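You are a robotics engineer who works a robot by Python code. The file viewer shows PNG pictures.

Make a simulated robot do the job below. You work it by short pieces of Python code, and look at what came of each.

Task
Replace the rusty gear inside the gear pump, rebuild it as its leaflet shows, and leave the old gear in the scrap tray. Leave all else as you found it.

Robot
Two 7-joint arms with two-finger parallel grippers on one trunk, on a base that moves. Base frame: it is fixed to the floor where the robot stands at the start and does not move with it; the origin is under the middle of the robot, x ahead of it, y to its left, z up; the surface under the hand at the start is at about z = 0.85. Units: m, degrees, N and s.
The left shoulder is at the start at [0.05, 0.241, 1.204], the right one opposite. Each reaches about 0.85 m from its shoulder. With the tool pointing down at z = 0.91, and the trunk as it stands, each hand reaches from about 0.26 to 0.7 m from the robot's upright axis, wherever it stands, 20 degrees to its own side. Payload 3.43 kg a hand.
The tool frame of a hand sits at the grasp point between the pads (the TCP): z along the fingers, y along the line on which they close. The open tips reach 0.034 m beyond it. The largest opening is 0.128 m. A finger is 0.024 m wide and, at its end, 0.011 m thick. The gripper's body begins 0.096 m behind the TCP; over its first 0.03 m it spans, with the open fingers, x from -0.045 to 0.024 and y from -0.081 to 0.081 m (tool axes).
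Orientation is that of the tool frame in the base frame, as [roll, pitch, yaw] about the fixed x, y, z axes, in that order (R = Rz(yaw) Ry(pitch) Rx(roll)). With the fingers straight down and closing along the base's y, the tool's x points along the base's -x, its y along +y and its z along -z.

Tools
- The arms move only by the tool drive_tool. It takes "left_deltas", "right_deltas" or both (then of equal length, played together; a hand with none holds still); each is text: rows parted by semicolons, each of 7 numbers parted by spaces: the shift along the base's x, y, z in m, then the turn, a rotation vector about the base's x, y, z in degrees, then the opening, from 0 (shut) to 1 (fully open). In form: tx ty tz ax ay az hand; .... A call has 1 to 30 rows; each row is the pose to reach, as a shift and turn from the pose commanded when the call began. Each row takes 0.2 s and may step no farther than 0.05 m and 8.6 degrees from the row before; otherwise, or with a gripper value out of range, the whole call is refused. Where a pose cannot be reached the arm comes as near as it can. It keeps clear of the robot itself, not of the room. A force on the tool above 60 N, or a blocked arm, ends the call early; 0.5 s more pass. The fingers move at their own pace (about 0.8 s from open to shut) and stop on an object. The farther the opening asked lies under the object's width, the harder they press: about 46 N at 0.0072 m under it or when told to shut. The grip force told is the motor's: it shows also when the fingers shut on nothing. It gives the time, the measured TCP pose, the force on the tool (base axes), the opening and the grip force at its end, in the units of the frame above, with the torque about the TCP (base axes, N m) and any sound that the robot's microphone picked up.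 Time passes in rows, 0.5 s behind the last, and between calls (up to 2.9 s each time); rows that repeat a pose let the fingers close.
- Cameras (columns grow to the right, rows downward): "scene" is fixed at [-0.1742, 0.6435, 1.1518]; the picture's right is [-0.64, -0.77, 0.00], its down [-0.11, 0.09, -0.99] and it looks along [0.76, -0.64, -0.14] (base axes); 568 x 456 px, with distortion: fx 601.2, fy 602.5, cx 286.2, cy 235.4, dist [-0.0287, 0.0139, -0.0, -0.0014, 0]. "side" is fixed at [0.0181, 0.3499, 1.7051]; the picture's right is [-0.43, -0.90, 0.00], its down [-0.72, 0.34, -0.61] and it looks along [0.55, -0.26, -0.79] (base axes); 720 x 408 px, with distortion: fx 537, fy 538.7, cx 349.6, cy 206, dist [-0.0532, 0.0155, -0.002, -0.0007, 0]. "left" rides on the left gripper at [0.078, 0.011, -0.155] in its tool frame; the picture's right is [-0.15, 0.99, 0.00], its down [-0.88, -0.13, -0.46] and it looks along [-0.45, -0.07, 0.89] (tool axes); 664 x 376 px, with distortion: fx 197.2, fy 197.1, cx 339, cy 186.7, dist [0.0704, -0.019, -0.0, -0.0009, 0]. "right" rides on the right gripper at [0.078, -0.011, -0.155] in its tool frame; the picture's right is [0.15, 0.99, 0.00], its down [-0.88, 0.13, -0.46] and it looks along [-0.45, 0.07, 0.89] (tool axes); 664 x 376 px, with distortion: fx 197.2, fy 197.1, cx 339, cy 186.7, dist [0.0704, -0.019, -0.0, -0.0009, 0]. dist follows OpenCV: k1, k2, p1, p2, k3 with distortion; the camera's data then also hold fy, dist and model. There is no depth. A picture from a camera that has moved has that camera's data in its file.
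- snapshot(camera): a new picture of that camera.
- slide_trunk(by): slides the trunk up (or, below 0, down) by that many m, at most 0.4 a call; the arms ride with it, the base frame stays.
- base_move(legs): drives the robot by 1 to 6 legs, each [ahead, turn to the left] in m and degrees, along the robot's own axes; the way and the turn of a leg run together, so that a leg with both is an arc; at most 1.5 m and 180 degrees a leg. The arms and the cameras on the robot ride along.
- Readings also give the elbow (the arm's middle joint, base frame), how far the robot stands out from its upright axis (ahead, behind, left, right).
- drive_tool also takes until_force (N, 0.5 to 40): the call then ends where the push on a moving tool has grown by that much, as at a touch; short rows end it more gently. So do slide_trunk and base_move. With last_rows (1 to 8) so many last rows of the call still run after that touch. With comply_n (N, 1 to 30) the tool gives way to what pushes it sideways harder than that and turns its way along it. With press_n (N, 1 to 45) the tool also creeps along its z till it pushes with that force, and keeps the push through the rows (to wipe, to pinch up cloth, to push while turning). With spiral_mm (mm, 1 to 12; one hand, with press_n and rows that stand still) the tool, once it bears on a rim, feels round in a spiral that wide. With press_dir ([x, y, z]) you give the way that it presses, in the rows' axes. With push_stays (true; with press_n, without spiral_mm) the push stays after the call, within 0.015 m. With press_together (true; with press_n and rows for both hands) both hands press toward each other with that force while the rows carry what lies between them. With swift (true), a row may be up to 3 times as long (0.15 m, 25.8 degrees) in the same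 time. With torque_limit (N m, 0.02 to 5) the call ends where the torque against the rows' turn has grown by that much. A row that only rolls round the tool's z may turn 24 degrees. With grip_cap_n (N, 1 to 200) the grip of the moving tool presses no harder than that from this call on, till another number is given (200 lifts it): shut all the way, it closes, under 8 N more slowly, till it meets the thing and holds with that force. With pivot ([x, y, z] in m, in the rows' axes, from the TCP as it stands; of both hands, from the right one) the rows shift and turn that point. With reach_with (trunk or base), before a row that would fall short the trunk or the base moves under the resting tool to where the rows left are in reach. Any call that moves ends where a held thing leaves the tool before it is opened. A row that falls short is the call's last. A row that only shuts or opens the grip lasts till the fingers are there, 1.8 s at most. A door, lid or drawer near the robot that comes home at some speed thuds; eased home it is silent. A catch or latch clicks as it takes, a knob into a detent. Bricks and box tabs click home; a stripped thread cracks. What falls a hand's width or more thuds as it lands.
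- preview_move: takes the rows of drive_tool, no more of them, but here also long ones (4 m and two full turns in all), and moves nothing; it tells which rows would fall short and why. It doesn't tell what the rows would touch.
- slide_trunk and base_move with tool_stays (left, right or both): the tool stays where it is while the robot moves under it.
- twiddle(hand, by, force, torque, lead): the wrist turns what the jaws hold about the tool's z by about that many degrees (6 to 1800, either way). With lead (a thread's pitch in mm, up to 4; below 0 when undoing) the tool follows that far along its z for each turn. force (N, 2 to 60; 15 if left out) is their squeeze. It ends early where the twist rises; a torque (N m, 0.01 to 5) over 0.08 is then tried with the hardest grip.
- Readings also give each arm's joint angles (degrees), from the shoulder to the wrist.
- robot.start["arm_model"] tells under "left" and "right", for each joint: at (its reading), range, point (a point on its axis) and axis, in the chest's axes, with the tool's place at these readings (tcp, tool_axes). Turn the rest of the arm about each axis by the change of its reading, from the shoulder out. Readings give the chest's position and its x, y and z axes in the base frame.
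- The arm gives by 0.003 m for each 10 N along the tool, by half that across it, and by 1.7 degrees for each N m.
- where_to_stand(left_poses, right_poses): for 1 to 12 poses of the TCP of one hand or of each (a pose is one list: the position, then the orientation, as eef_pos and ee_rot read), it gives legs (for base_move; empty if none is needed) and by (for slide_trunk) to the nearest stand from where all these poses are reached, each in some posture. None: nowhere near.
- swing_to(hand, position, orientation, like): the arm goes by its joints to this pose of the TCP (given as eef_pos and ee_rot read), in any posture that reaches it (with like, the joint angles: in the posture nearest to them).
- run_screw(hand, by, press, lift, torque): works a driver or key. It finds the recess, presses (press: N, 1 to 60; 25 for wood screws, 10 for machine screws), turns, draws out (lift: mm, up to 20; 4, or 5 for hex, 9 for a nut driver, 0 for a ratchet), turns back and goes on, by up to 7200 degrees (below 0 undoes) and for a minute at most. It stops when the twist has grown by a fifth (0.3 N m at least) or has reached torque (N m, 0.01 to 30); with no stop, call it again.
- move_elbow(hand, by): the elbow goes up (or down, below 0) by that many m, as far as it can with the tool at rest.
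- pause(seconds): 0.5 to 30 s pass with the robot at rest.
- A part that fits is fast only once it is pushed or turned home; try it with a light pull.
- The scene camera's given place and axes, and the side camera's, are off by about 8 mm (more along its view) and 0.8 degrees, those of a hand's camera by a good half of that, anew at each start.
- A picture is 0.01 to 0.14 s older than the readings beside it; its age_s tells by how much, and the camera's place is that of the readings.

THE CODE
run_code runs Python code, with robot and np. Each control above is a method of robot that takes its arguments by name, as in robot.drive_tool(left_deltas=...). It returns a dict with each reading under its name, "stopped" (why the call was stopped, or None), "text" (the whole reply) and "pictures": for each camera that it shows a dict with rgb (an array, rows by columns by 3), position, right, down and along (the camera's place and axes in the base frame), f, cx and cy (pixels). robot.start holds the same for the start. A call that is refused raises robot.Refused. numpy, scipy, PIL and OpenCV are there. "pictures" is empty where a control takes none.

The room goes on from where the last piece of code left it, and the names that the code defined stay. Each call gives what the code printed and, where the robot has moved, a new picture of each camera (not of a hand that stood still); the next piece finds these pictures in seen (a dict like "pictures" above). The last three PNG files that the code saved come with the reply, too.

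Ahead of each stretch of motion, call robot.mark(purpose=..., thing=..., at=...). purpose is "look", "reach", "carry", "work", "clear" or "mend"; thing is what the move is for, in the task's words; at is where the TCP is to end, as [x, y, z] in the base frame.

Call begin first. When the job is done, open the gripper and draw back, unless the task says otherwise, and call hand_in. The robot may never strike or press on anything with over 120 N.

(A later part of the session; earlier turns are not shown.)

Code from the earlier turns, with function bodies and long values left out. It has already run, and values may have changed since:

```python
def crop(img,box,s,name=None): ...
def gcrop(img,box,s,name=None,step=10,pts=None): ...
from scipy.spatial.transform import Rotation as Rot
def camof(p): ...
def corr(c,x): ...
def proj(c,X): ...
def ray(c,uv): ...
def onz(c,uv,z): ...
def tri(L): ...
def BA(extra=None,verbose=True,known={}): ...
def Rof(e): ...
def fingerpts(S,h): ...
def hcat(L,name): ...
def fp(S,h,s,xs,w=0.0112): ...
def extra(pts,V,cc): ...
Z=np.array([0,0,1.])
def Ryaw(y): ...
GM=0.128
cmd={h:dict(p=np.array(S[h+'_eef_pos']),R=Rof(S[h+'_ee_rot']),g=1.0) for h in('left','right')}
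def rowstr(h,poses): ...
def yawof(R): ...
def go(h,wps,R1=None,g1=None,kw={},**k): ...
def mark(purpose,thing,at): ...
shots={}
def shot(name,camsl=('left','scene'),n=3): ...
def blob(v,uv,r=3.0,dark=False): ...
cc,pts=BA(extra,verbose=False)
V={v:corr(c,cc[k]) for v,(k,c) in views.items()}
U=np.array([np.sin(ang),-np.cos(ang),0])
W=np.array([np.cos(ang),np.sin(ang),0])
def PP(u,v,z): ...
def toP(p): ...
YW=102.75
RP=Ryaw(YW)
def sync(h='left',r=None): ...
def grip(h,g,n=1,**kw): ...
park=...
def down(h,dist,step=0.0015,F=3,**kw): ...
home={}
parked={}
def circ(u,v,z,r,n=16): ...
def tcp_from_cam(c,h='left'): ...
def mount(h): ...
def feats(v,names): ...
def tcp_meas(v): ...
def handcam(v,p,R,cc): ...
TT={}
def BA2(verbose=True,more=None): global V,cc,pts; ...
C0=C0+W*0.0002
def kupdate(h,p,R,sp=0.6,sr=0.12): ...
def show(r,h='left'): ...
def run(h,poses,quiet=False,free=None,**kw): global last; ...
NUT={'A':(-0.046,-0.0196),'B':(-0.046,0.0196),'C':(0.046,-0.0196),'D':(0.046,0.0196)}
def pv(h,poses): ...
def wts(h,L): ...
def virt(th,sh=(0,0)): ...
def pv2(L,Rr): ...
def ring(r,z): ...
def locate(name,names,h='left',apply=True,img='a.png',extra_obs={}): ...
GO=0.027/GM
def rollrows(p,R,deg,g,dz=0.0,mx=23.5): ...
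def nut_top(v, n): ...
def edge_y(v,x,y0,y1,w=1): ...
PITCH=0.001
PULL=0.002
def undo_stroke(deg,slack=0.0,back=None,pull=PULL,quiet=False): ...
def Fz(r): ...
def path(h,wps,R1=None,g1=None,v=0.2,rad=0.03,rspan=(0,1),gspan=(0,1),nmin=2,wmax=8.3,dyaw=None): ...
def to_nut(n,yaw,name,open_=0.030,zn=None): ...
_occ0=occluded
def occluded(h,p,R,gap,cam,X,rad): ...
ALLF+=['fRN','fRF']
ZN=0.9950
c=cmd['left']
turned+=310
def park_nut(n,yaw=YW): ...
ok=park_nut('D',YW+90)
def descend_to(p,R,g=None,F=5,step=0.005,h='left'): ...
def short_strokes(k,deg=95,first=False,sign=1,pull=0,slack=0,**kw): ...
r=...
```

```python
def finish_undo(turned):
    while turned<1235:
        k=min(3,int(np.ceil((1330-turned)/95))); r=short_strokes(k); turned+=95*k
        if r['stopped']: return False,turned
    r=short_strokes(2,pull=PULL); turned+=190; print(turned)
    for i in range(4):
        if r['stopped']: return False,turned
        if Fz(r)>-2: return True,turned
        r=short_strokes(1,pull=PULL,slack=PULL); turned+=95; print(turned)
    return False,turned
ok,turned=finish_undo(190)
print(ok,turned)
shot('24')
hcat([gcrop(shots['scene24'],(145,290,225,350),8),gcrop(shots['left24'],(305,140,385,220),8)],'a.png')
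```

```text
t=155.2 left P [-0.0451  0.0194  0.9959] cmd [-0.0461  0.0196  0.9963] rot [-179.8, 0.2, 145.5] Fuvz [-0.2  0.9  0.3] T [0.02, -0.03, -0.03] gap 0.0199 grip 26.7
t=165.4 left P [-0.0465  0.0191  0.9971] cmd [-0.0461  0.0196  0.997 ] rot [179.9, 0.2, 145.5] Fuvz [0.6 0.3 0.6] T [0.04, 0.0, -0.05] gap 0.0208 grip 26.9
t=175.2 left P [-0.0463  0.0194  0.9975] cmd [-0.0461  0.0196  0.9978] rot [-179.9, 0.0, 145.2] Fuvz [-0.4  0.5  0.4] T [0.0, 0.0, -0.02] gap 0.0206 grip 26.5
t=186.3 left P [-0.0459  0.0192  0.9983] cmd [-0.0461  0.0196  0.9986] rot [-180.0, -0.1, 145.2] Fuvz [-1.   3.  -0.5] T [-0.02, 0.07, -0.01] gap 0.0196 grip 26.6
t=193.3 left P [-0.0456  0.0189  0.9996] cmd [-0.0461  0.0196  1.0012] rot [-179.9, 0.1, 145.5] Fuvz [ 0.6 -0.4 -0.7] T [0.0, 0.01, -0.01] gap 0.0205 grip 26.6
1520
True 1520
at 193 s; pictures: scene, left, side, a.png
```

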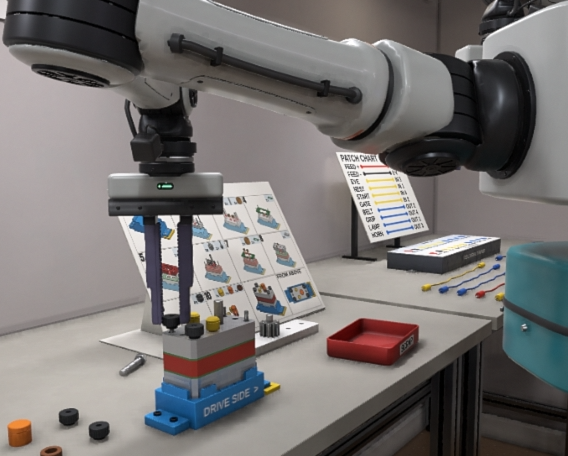

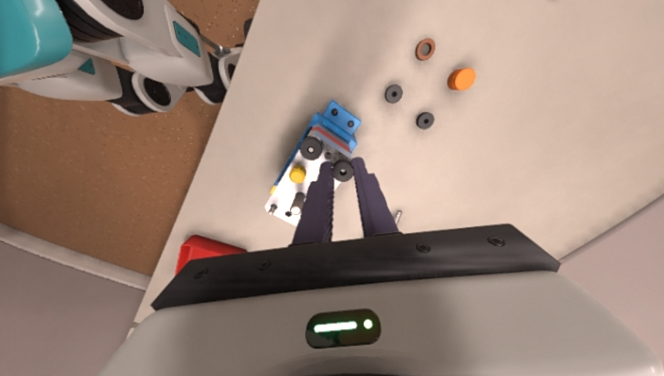

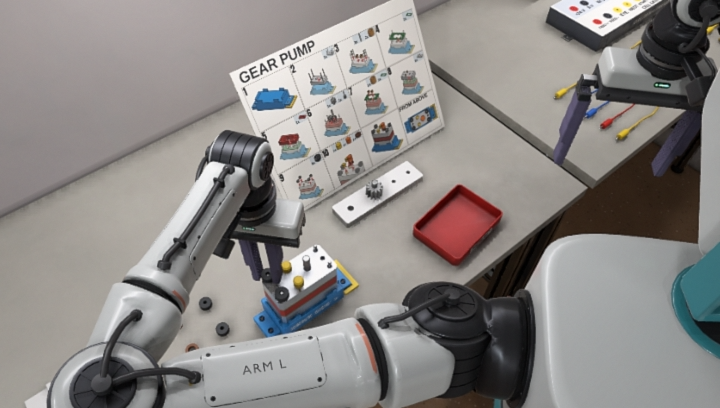

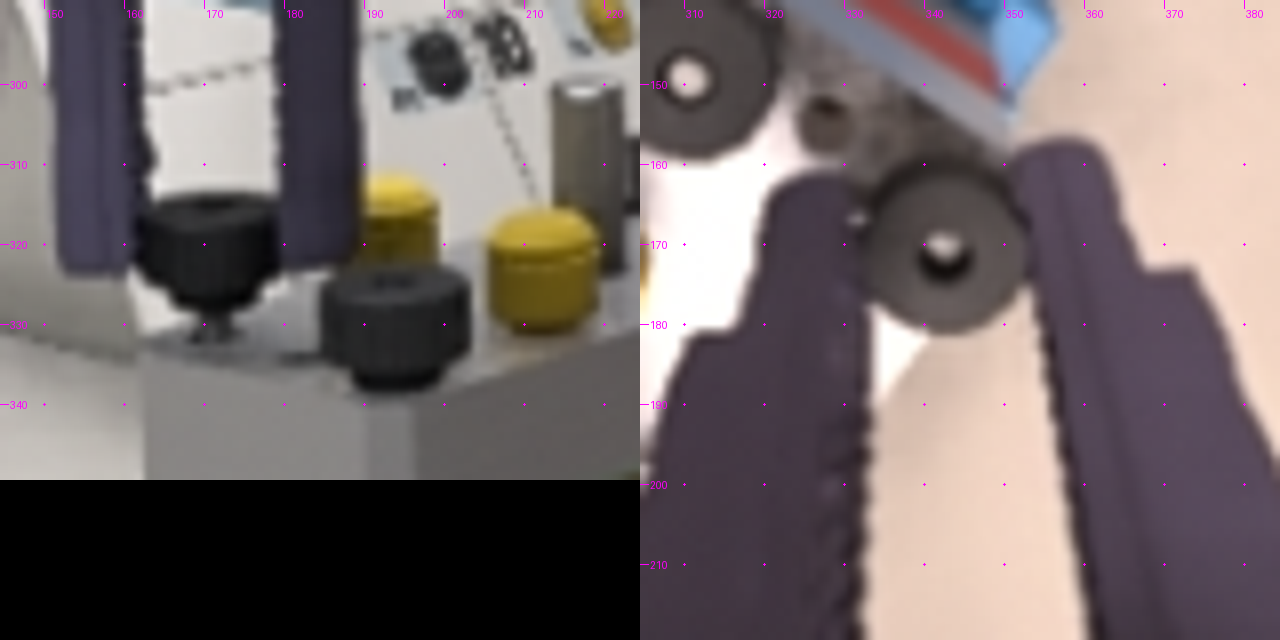

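```python
ok=park_nut('B',YW)
if ok:
    shot('25')
    F=to_nut('A',YW-43.7,'26',open_=0.028)
    r=descend_to(PP(*NUT['A'],ZN),Ryaw(YW-43.7))
    shot('27')
    hcat([gcrop(shots['left25'],(305,140,385,220),8),gcrop(shots['left27'],(305,140,385,220),8)],'b.png')
```

```text
t=194.3 left P [-0.0452  0.0191  1.0147] cmd [-0.0461  0.0196  1.0152] rot [-179.9, 0.1, 145.3] Fuvz [ 1.1 -0.  -0.8] T [0.0, -0.01, 0.0] gap 0.0205 grip 26.6
t=196.4 left P [-0.1389 -0.0198  0.8945] cmd [-0.1397 -0.0199  0.8963] rot [180.0, 0.0, 103.0] Fuvz [ 0.6 -0.4 -0.7] T [-0.01, -0.01, -0.01] gap 0.0205 grip 27.2
t=198.0 left P [-0.1396 -0.0207  0.8914] cmd [-0.1397 -0.0199  0.8914] rot [180.0, -0.1, 103.0] Fuvz [-1.1 -0.5  1. ] T [0.05, 0.0, -0.04] gap 0.0205 grip 26.5
   STOP: stopped in row 6 (left hand): the force on the tool changed by as much as was asked; the commanded pose now lies on the row's line, as far along as the tool got
t=200.9 left P [-0.047  -0.0211  1.0249] cmd [-0.0464 -0.0201  1.0249] rot [179.8, 0.0, 59.1] Fuvz [-0.7  0.5  0.2] T [0.02, 0.0, -0.01] gap 0.0285 grip 0.0
loc [-0.0461 -0.02    1.0254] tip [-0.0461 -0.02    0.9914] [179.87   0.02  59.1 ] vs read [ 0.8 -0.3 -0.2] vs cmd [ 0.1 -0.2  0.5] {'sA': 0.11, 'dw1': 0.22, 'dw2': 0.15, 'fLN': 0.32, 'fLF': 0.09}
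t=202.6 left P [-0.0455 -0.0206  0.9939] cmd [-0.0459 -0.0198  0.9948] rot [179.9, 0.1, 59.1] Fuvz [-0.2  0.  -0.1] T [-0.01, -0.03, 0.01] gap 0.0285 grip 0.0
at 203 s; pictures: scene, left, side, a.png, b.png
```

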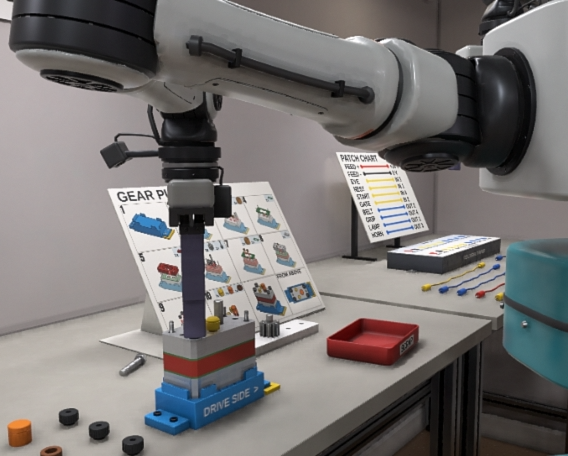

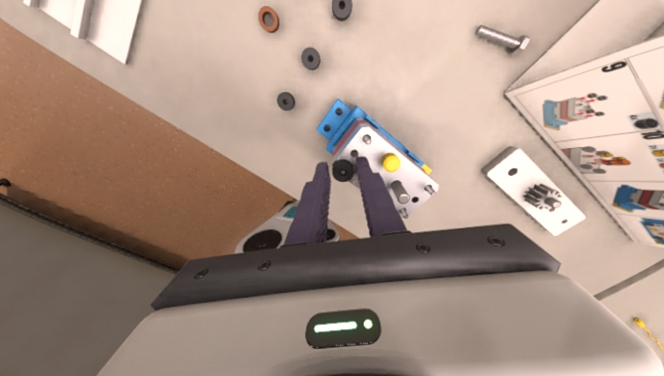

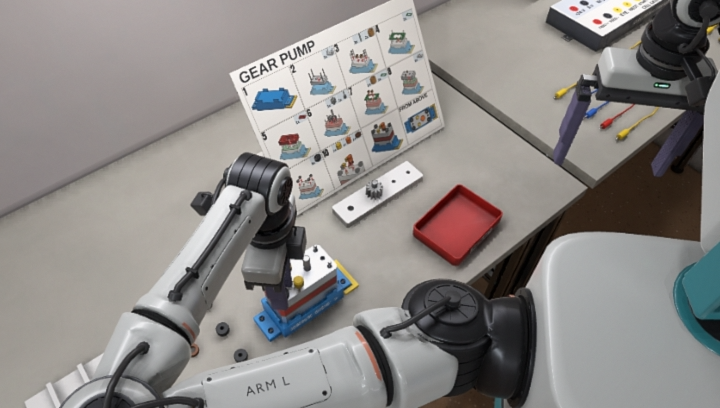

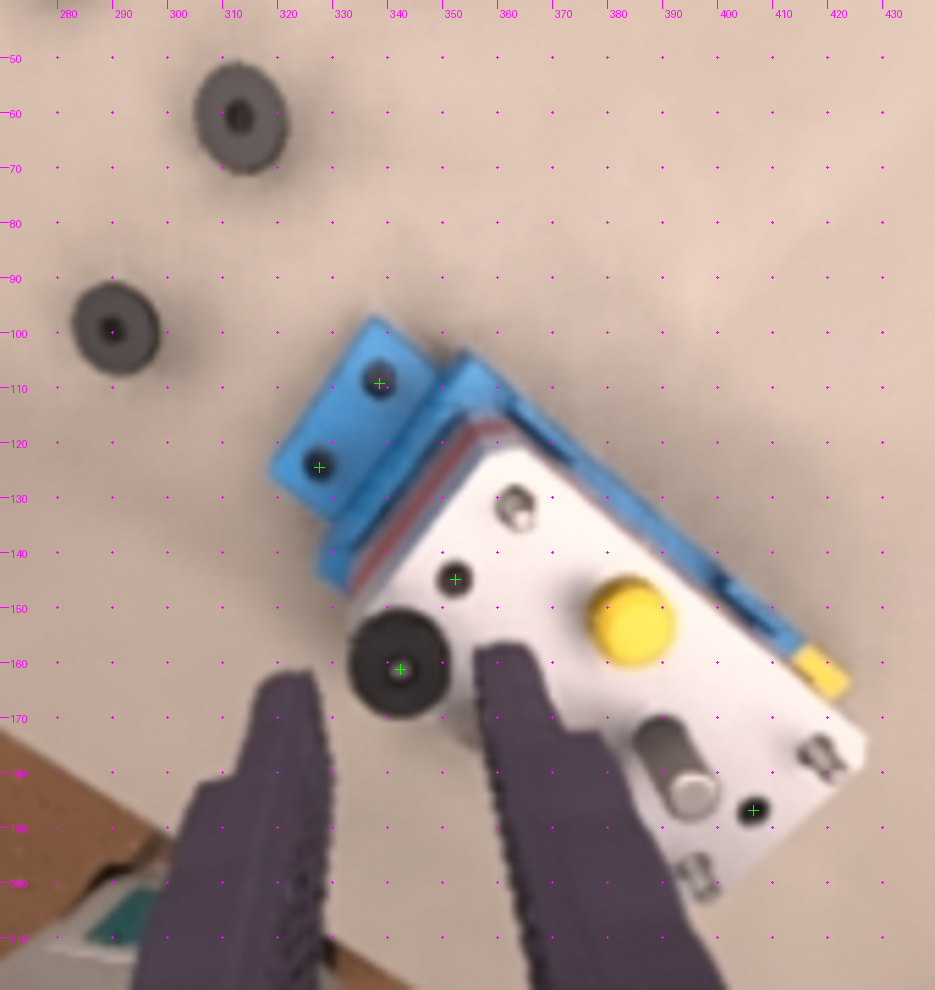

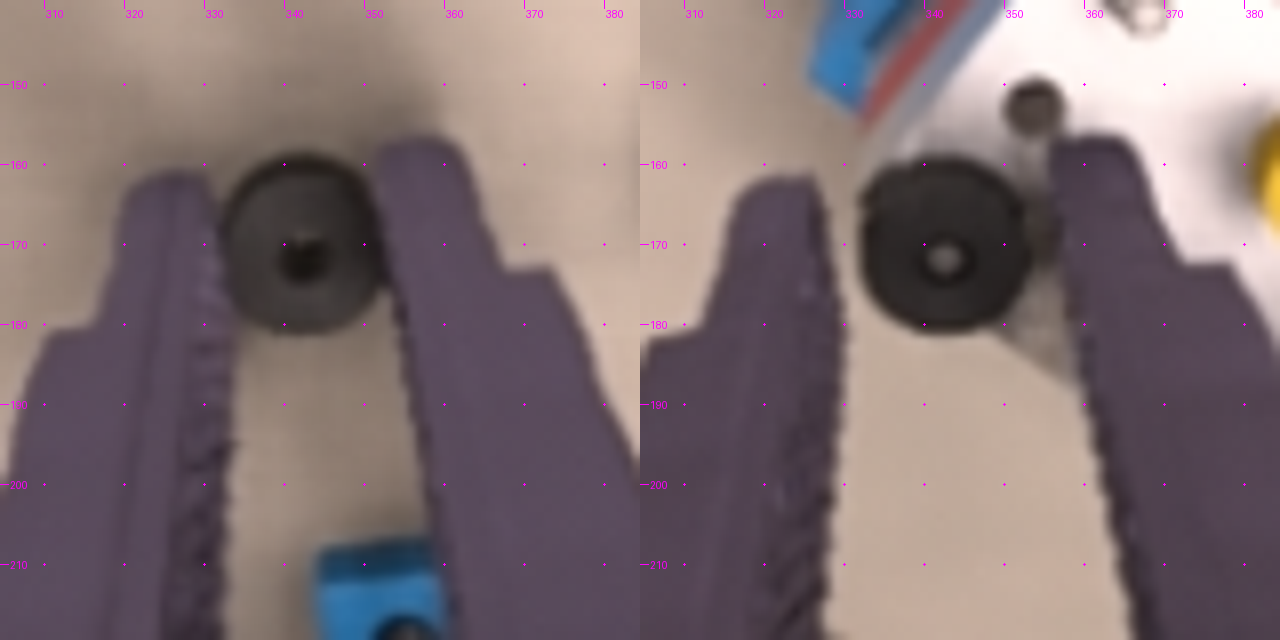

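```python
cmd['left']['p']+=PP(*NUT['A'],0)*0  # keep the estimate
mark('work','undo the thumb nut',PP(*NUT['A'],ZN+0.006))
r=short_strokes(2,first=True,grip_cap_n=30)
ok=False
if not r['stopped']:
    ok,turned=finish_undo(190); print(ok,turned)
if ok: ok=park_nut('A',YW)
shot('28',('left','scene','side'))
gcrop(shots['scene28'],(145,285,280,400),8,'a.png')
```

```text
t=208.1 left P [-0.0457 -0.0198  0.9955] cmd [-0.0459 -0.0198  0.9953] rot [-179.8, 0.1, 154.2] Fuvz [ 0.5 -0.1  0.4] T [0.01, 0.0, 0.04] gap 0.021 grip 26.6
t=218.6 left P [-0.0458 -0.0202  0.9947] cmd [-0.0459 -0.0198  0.9961] rot [180.0, 0.2, 154.0] Fuvz [ 0.7  0.5 -0.2] T [-0.03, 0.01, -0.03] gap 0.0196 grip 27.1
t=229.1 left P [-0.0448 -0.0203  0.9963] cmd [-0.0459 -0.0198  0.9969] rot [179.9, -0.1, 154.0] Fuvz [ 0.2 -0.8 -0.2] T [-0.02, 0.05, 0.01] gap 0.0196 grip 24.3
t=239.6 left P [-0.0461 -0.0193  0.9974] cmd [-0.0459 -0.0198  0.9977] rot [-180.0, 0.3, 154.1] Fuvz [-0.1  0.5  0.7] T [-0.03, 0.02, 0.01] gap 0.021 grip 26.8
t=249.6 left P [-0.0449 -0.0192  0.9994] cmd [-0.0459 -0.0198  0.9985] rot [-179.9, -0.1, 154.0] Fuvz [-0.1  0.5  0.5] T [0.03, 0.04, -0.05] gap 0.0207 grip 26.0
t=257.3 left P [-0.0454 -0.0193  1.0009] cmd [-0.0459 -0.0198  1.001 ] rot [-180.0, 0.0, 154.0] Fuvz [ 0.1  0.4 -0.5] T [0.02, 0.0, -0.03] gap 0.0198 grip 27.4
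1520
True 1520
t=258.3 left P [-0.0448 -0.0204  1.0154] cmd [-0.0459 -0.0198  1.015 ] rot [-180.0, 0.0, 154.0] Fuvz [-0.2  0.1 -0.9] T [0.03, -0.01, 0.02] gap 0.0198 grip 27.3
t=260.7 left P [-0.2004 -0.0191  0.8959] cmd [-0.2001 -0.0197  0.8967] rot [-179.9, -0.1, 102.6] Fuvz [0.2 0.5 0.5] T [0.03, 0.02, 0.0] gap 0.0198 grip 27.1
t=262.5 left P [-0.2007 -0.0213  0.8897] cmd [-0.2001 -0.0197  0.8897] rot [-179.9, -0.1, 102.7] Fuvz [ 0.8 -0.4 -0.1] T [0.0, 0.0, 0.0] gap 0.0198 grip 27.3
   STOP: stopped in row 6 (left hand): the force on the tool changed by as much as was asked; the commanded pose now lies on the row's line, as far along as the tool got
at 263 s; pictures: scene, left, side, a.png
```

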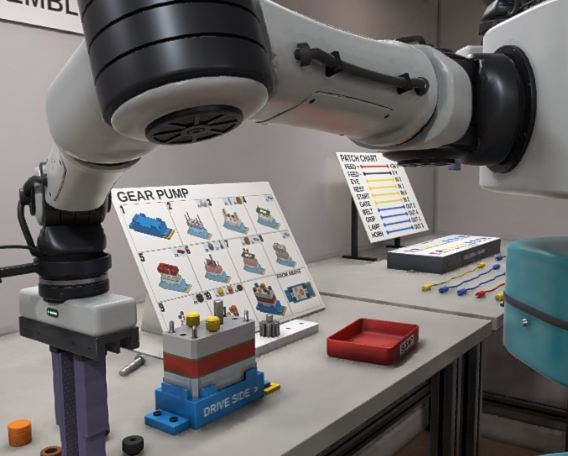

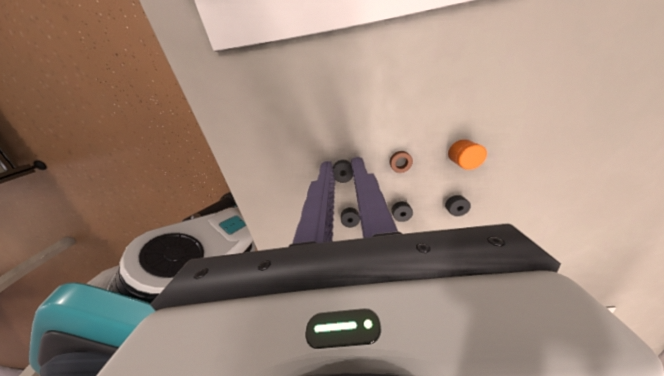

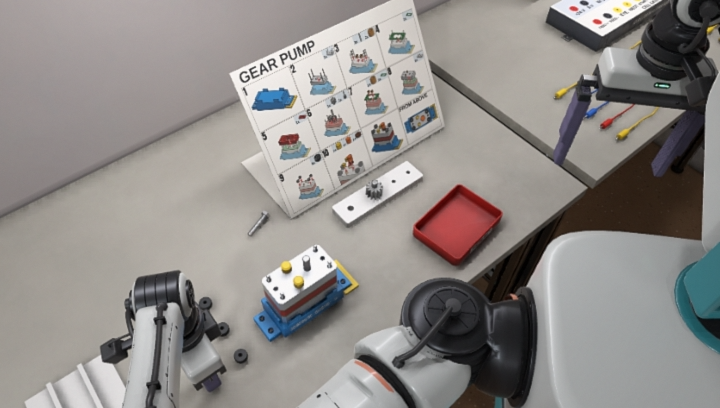

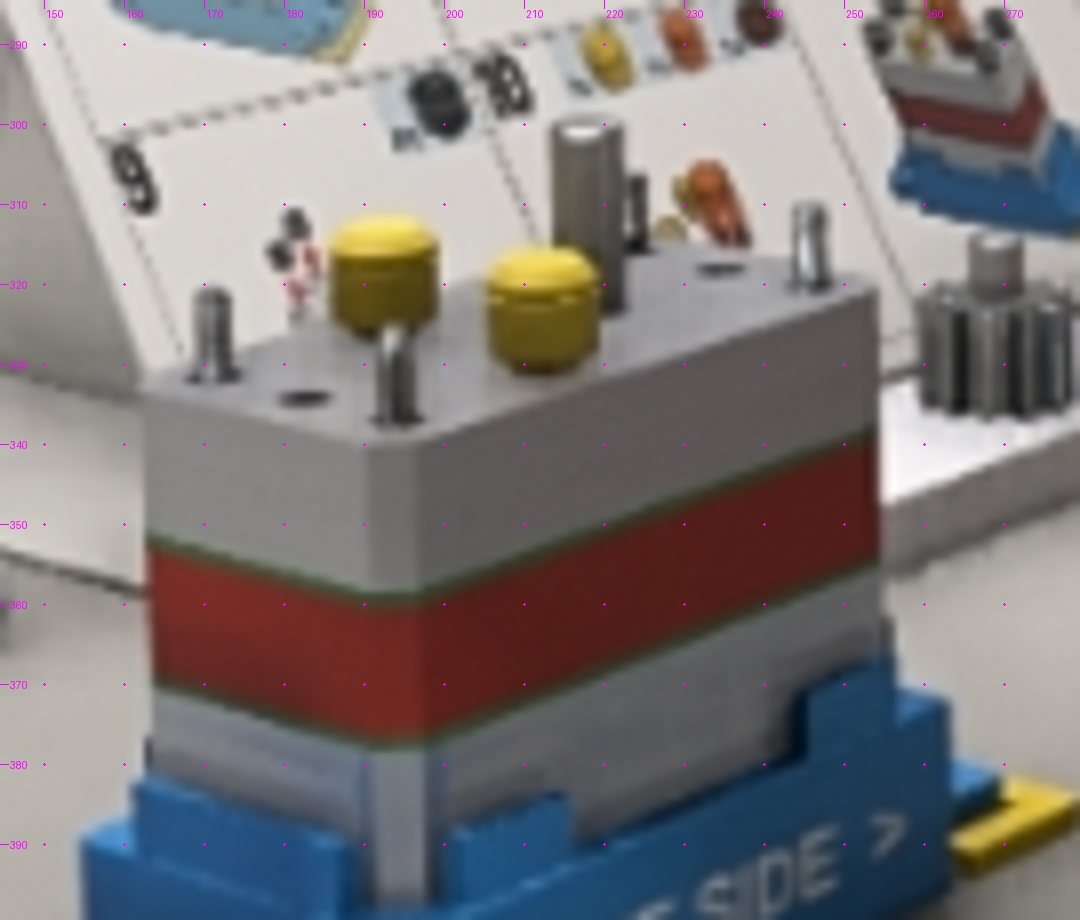

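```python
def onplane(c,uv,n,d):
    r_=ray(c,uv); return c['pos']+r_*(d+C0@n-c['pos']@n)/(r_@n)
sc=V['scene0']
# cover outline from the top views
for uv in [(162.3,332.7),(190.2,340),(196.5,339.6),(254,320.6)]: print('top',toP(onz(sc,uv,0.953)))
for x in (205,225,245):
    col=shots['scene28'][325:385,x-1:x+2].astype(float).mean(1); gr=col[:,1]-(col[:,0]+col[:,2])/2
    idx=[i for i in range(1,len(gr)-1) if gr[i]>gr[i-1] and gr[i]>=gr[i+1] and gr[i]>5]
    print(x,[(i+325,toP(onplane(sc,(x,i+325+0.5*(gr[i-1]-gr[i+1])/(gr[i-1]-2*gr[i]+gr[i+1])),W,-0.0265))[2].round(4)) for i in idx])
def rect(a,b,z): return np.array([PP(s*a,t*b,z) for s in(-1,1) for t in np.linspace(-1,1,7)]+[PP(t*a,s*b,z) for s in(-1,1) for t in np.linspace(-1,1,12)])
gcrop(shots['left26'],(320,100,440,220),9,'a.png',pts=proj(V['left26'],rect(0.054,0.027,0.953)))
for uv in [(419,67),(435,163),(445,55.5),(456,157)]: print('rib',toP(onz(V['left0'],uv,0.858)))
for uv in [(592,105.5),(551,201),(617,103),(573,199.5)]: print('rib',toP(onz(V['right0'],uv,0.858)))
gcrop(shots['left21'],(20,0,200,135),6,'b.png')
gcrop(shots['side28'],(15,345,150,408),8,'c.png')
```

```text
top [-0.056   0.0239  0.953 ]
top [-0.0566 -0.0247  0.953 ]
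top [-0.0511 -0.0294  0.953 ]
top [ 0.0516 -0.0289  0.953 ]
205 [(356, np.float64(0.9291)), (375, np.float64(0.9053))]
225 [(348, np.float64(0.9294))]
245 []
rib [-0.3604 -0.1082  0.858 ]
rib [-0.3612  0.1276  0.858 ]
rib [-0.4139 -0.108   0.858 ]
rib [-0.4141  0.1306  0.858 ]
rib [-0.3539 -0.1091  0.858 ]
rib [-0.3644  0.1326  0.858 ]
rib [-0.4051 -0.1099  0.858 ]
rib [-0.419   0.1322  0.858 ]
at 263 s; pictures: a.png, b.png, c.png
```

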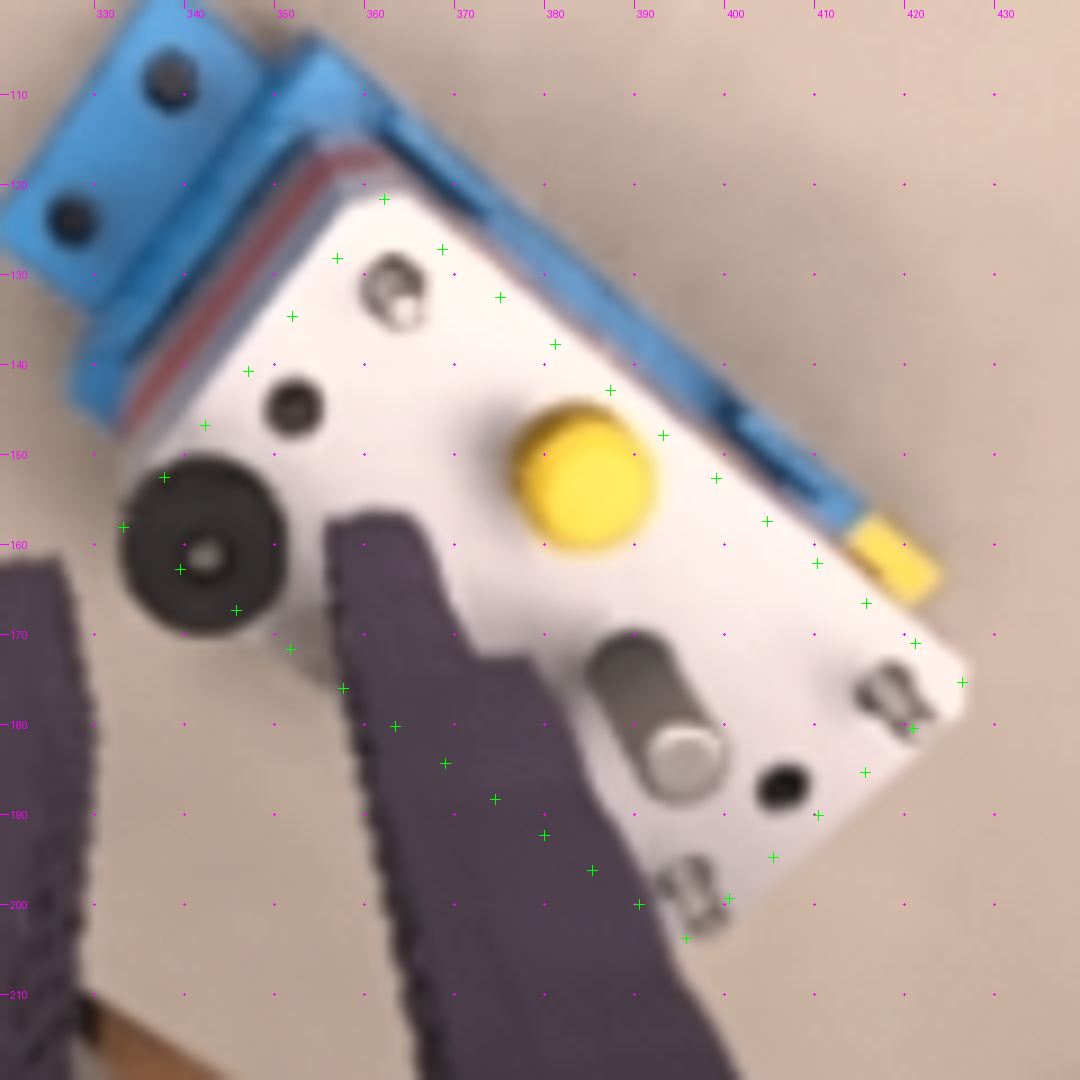

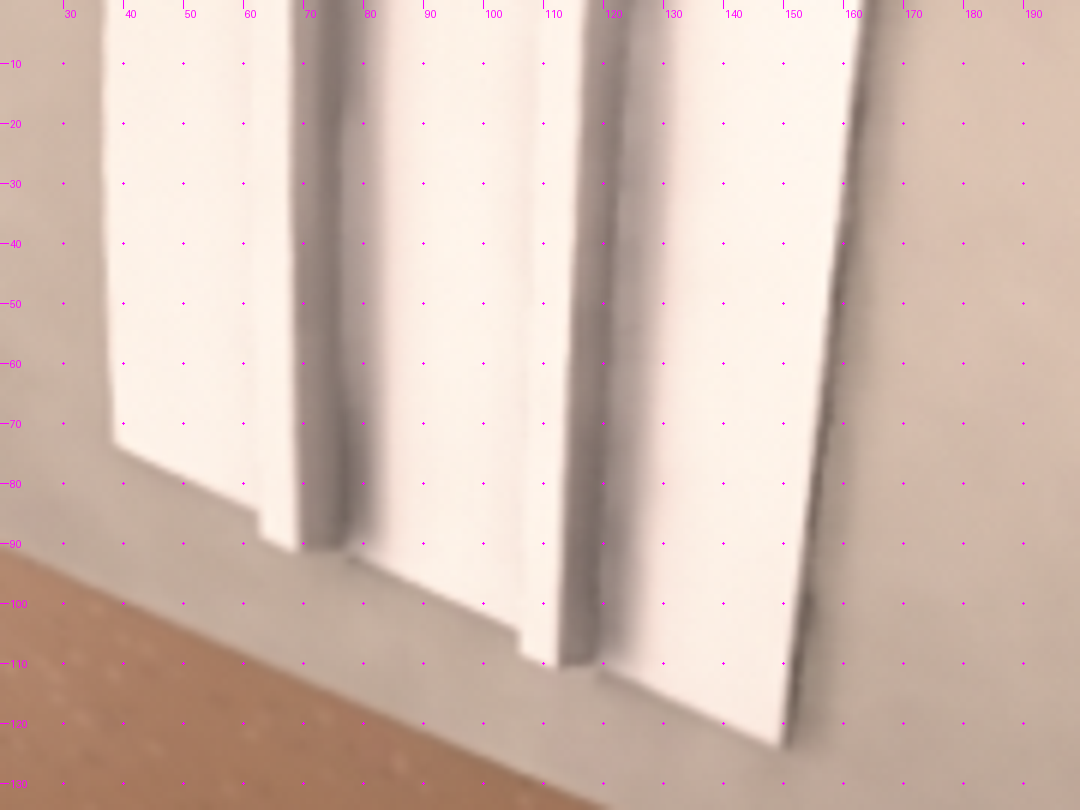

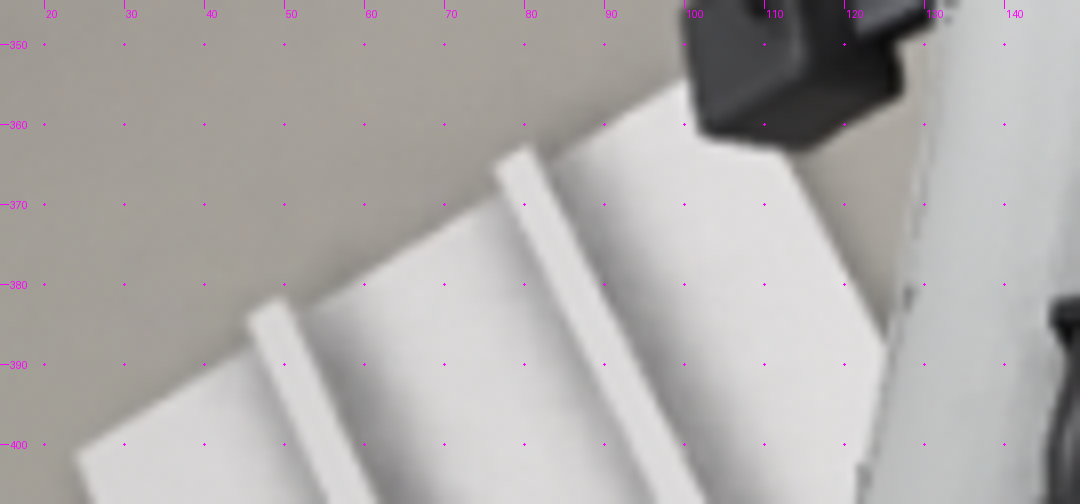

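```python
V['left21']=handcam('left21',*TT['left21'],cc)
print('rib1 near',toP(tri([(V['left21'],(109,109.8)),(V['left0'],(419.3,66.8))])),'rib2 near',toP(tri([(V['left21'],(66,90.5)),(V['left0'],(445.3,55.5))])),'rib1 far',toP(tri([(V['side0'],(78.5,363.8)),(V['left0'],(435,163)),(V['right0'],(551.8,200.8))])))
c=cmd['left']
mark('clear','thumb nut on the bench',c['p']+Z*0.05)
grip('left',0.030/GM,quiet=True,grip_cap_n=200)
mark('reach','pump cover',PP(0,0,0.969))
a=toP(c['p'])
r=go('left',[PP(a[0],a[1],1.03),PP(0,0,1.05),PP(0,0,1.02)],RP,0.074/GM,rad=[0.09,0.025],gspan=(0.25,0.8))
HOLES=['dw1','dw2','fLN','fLF']
F=locate('29',HOLES)
r=descend_to(PP(0,0,0.969),RP,step=0.008)
shot('30')
gcrop(shots['scene30'],(145,285,280,400),8,'b.png')
```

```text
rib1 near [-0.3598 -0.1084  0.863 ] rib2 near [-0.412  -0.1082  0.8633] rib1 far [-0.3587  0.126   0.8641]
t=266.2 left P [ 0.0017 -0.0001  1.0206] cmd [ 0.0006 -0.0001  1.0204] rot [-179.9, 0.0, 102.8] Fuvz [-1.3  0.3  0.3] T [-0.01, 0.0, -0.02] gap 0.0738 grip 0.1
loc [0.0006 0.0001 1.0211] tip [ 0.0006 -0.      0.9871] [-179.82    0.01  102.86] vs read [0.1 0.1 0.1] vs cmd [0.1 0.  0.7] {'dw1': 0.43, 'dw2': 0.08, 'fLN': 0.22, 'fLF': 0.31}
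t=268.8 left P [-0.0011 -0.      0.9689] cmd [-0.0002 -0.      0.969 ] rot [-180.0, 0.2, 102.7] Fuvz [ 0.4  0.1 -0.6] T [-0.01, -0.03, -0.02] gap 0.0738 grip 0.0
at 269 s; pictures: scene, left, side, a.png, b.png
```

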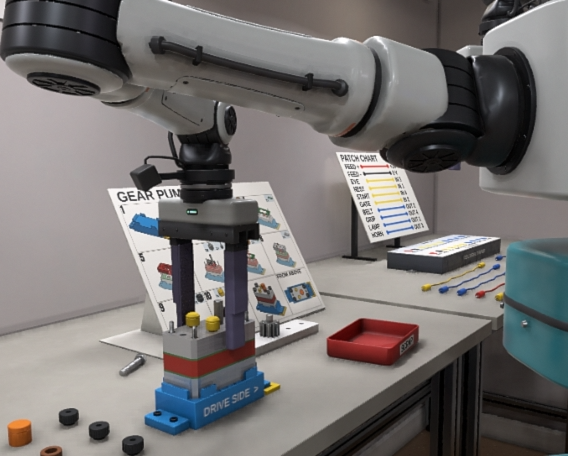

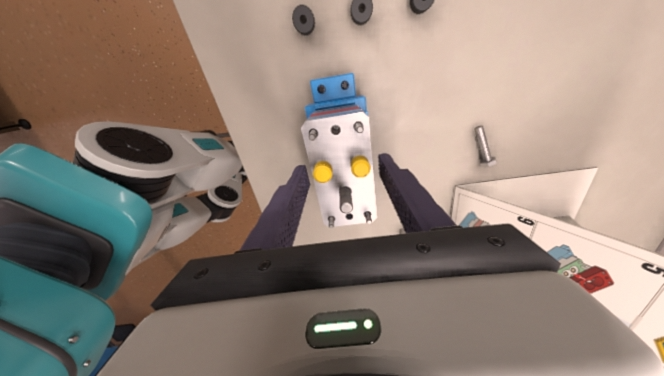

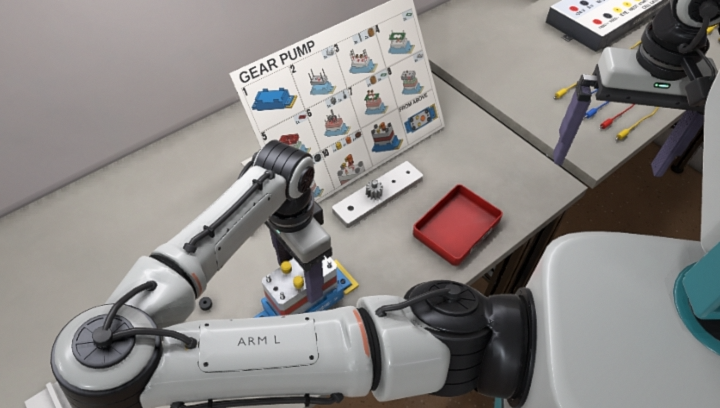

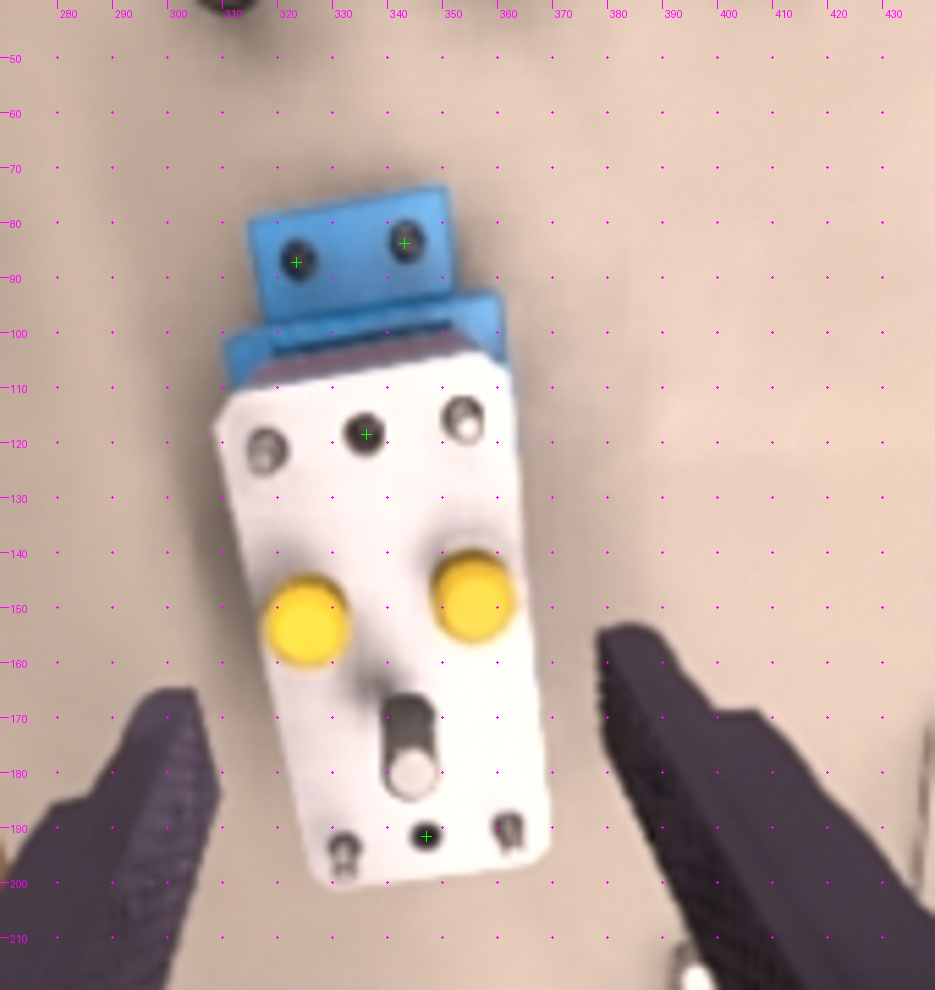

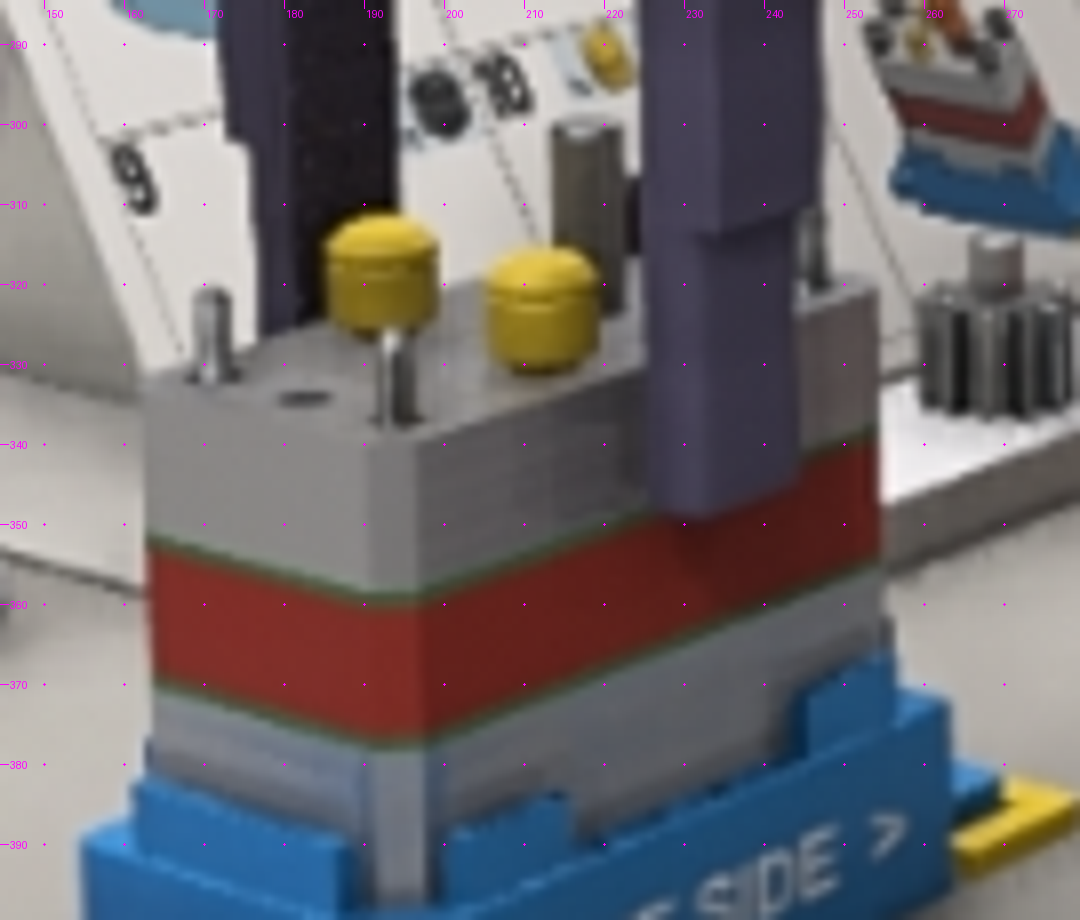

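```python
r=grip('left',0.0)
F=locate('31',HOLES,apply=False,img='b.png')
home['cover']=(cmd['left']['p'].copy(),cmd['left']['R'].copy(),TT['left31'])
mark('work','lift the cover off the studs',PP(0,0,1.035))
c=cmd['left']; p0=c['p'].copy()
r=run('left',[(p0+Z*d,c['R'],0) for d in np.linspace(0.002,0.016,7)],until_force=20,free=False)
shot('32')
gcrop(shots['scene32'],(145,275,280,400),8,'a.png')
```

```text
t=269.9 left P [-0.001   0.0001  0.9686] cmd [-0.0002 -0.      0.969 ] rot [-180.0, 0.2, 102.7] Fuvz [-0.2  0.  -0. ] T [-0.02, 0.01, 0.0] gap 0.0578 grip 46.3
loc [-0.0009  0.0002  0.9692] tip [-0.0008  0.0001  0.9352] [-179.85    0.18  102.8 ] vs read [ 0.4  0.  -0.1] vs cmd [0.  0.7 0.2] {'dw1': 0.25, 'dw2': 0.16, 'fLN': 0.15, 'fLF': 0.33}
t=271.6 left P [-0.0009 -0.0001  0.9841] cmd [-0.0002 -0.      0.985 ] rot [-180.0, 0.2, 102.7] Fuvz [ 0.9  0.8 -3.4] T [0.0, -0.03, -0.01] gap 0.0578 grip 45.5
at 272 s; pictures: scene, left, side, b.png, a.png
```

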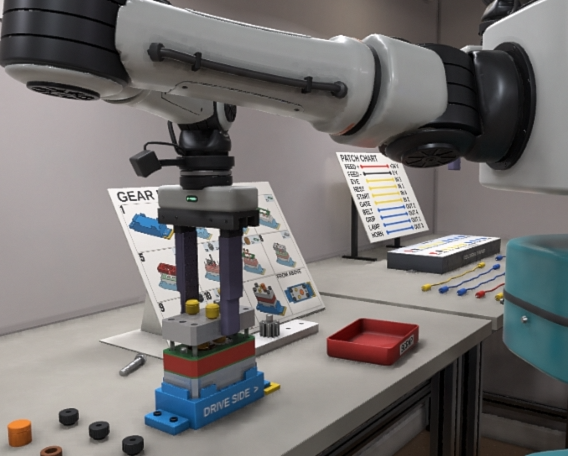

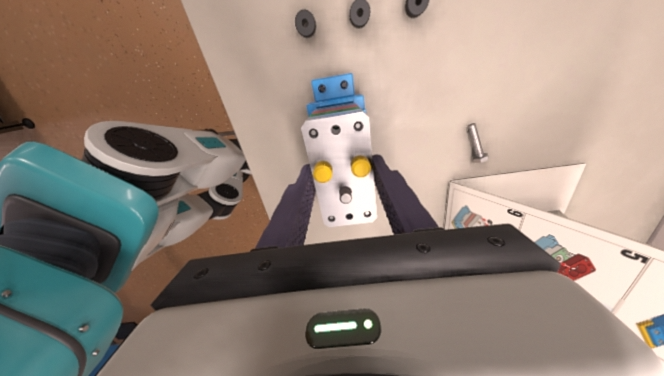

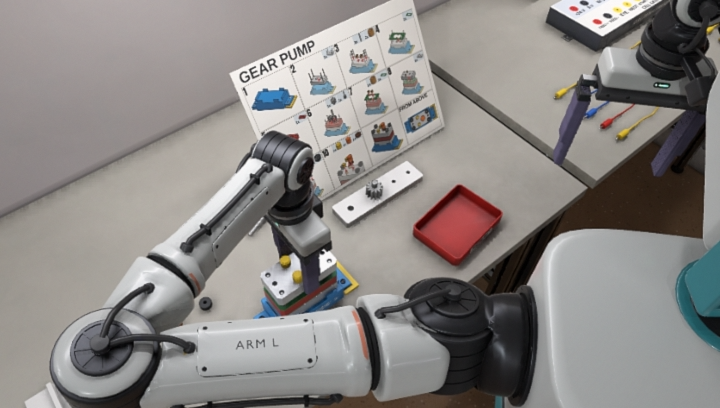

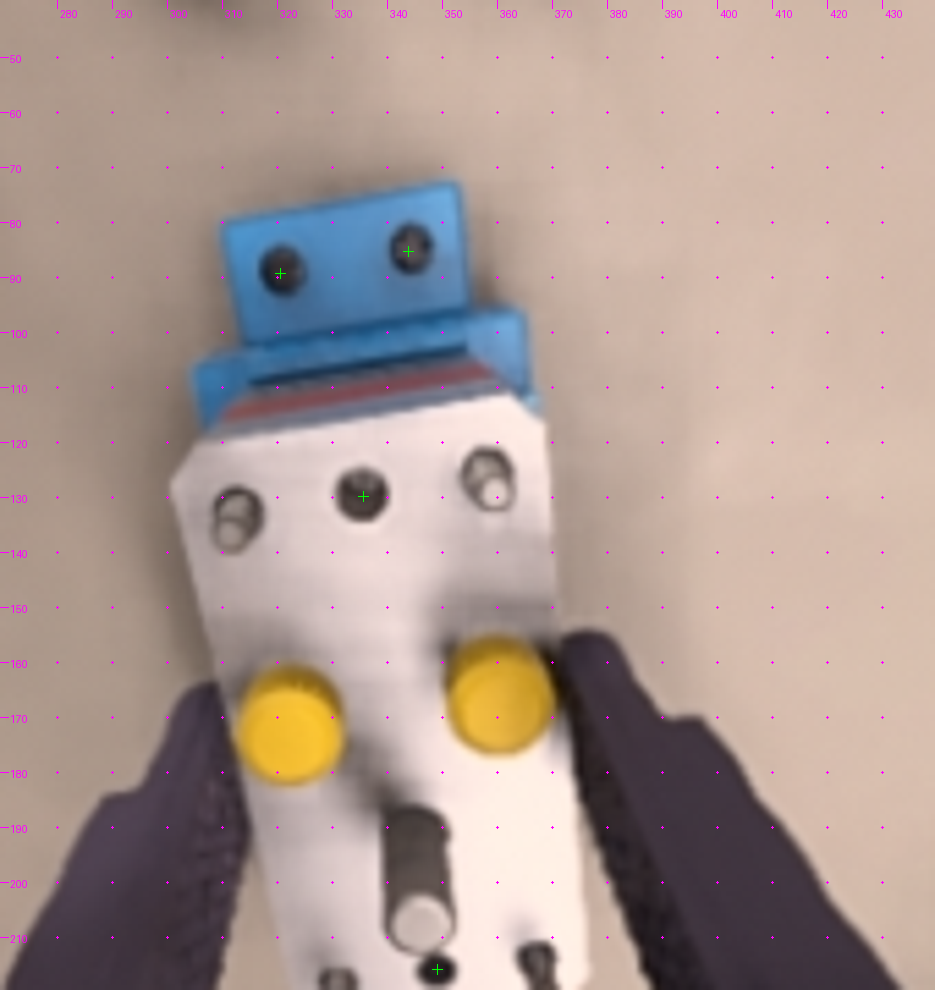

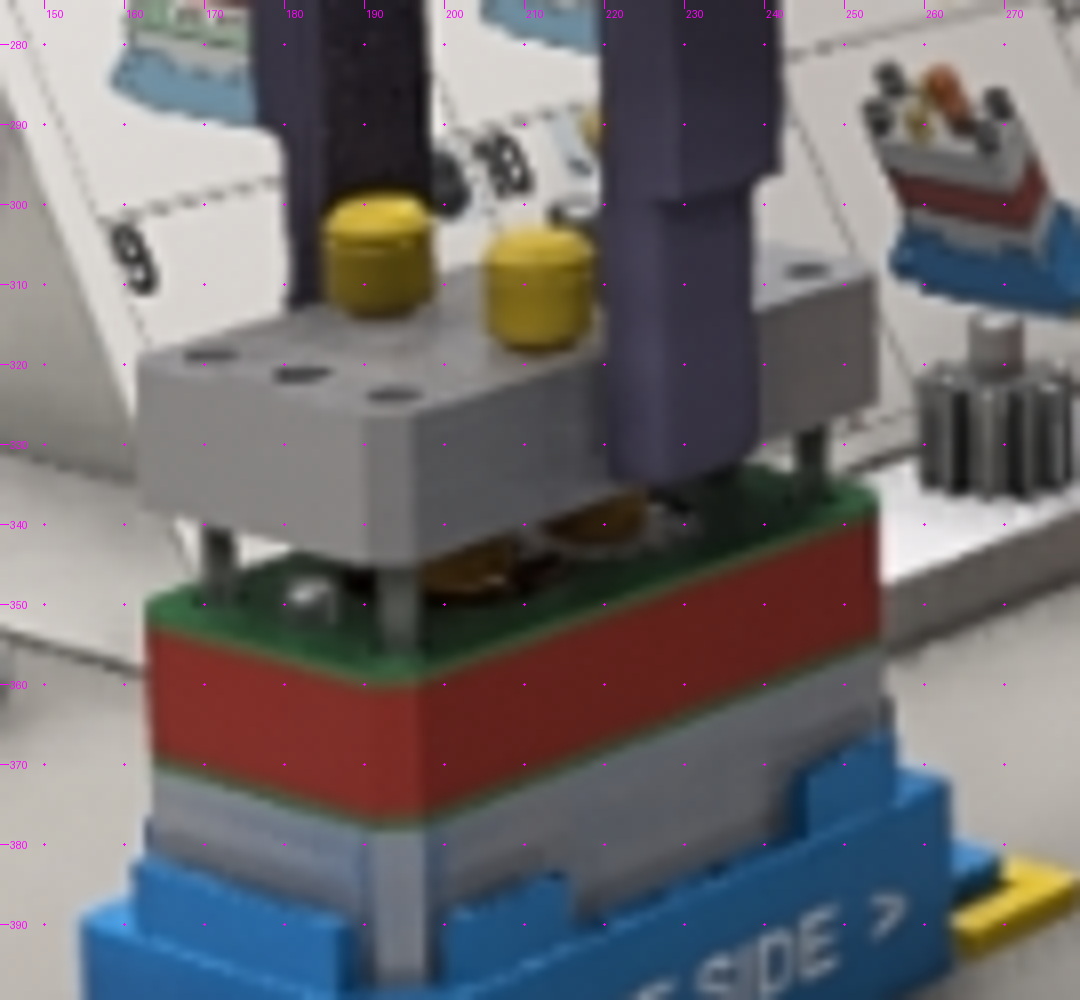

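```python
c=cmd['left']; p0=c['p'].copy()
r=run('left',[(p0+Z*d,c['R'],0) for d in np.linspace(0.005,0.05,10)],until_force=15,free=False)
if not r['stopped']:
    u,v=-0.386,-0.03
    rows=path('left',[PP(0,0,1.06),PP(-0.25,v,1.05),PP(u,v,0.99),PP(u,v,0.910)],RP,rad=[0.02,0.06,0.04],v=0.2)
    t=robot.preview_move(left_deltas=rowstr('left',rows))['text']; print(t)
    if t.startswith('every'):
        mark('carry','pump cover to the mat',PP(u,v,0.9025))
        r=run('left',rows)
        r=down('left',0.015,F=5)
        parked['cover']=(cmd['left']['p'].copy(),cmd['left']['R'].copy())
shot('33',('left','scene','side'))
gcrop(shots['scene33'],(150,290,270,385),10,'a.png')
gcrop(shots['side33'],(250,235,350,335),10,'b.png')
```

```text
t=274.1 left P [-0.0016  0.0006  1.0344] cmd [-0.0002 -0.      1.035 ] rot [-180.0, 0.2, 102.7] Fuvz [ 0.2 -0.2 -3.3] T [0.04, 0.01, 0.0] gap 0.0578 grip 46.5
left hand would fall short: row 16, 17 (row 16: joint 2, 6 at its end (1 is at the shoulder); short by 0.014 m and 0.0 degrees; another posture of the arm reaches the last pose; with reach_with the robot looks for a place from which the rows are in reach)
at 274 s; pictures: scene, left, side, a.png, b.png
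```

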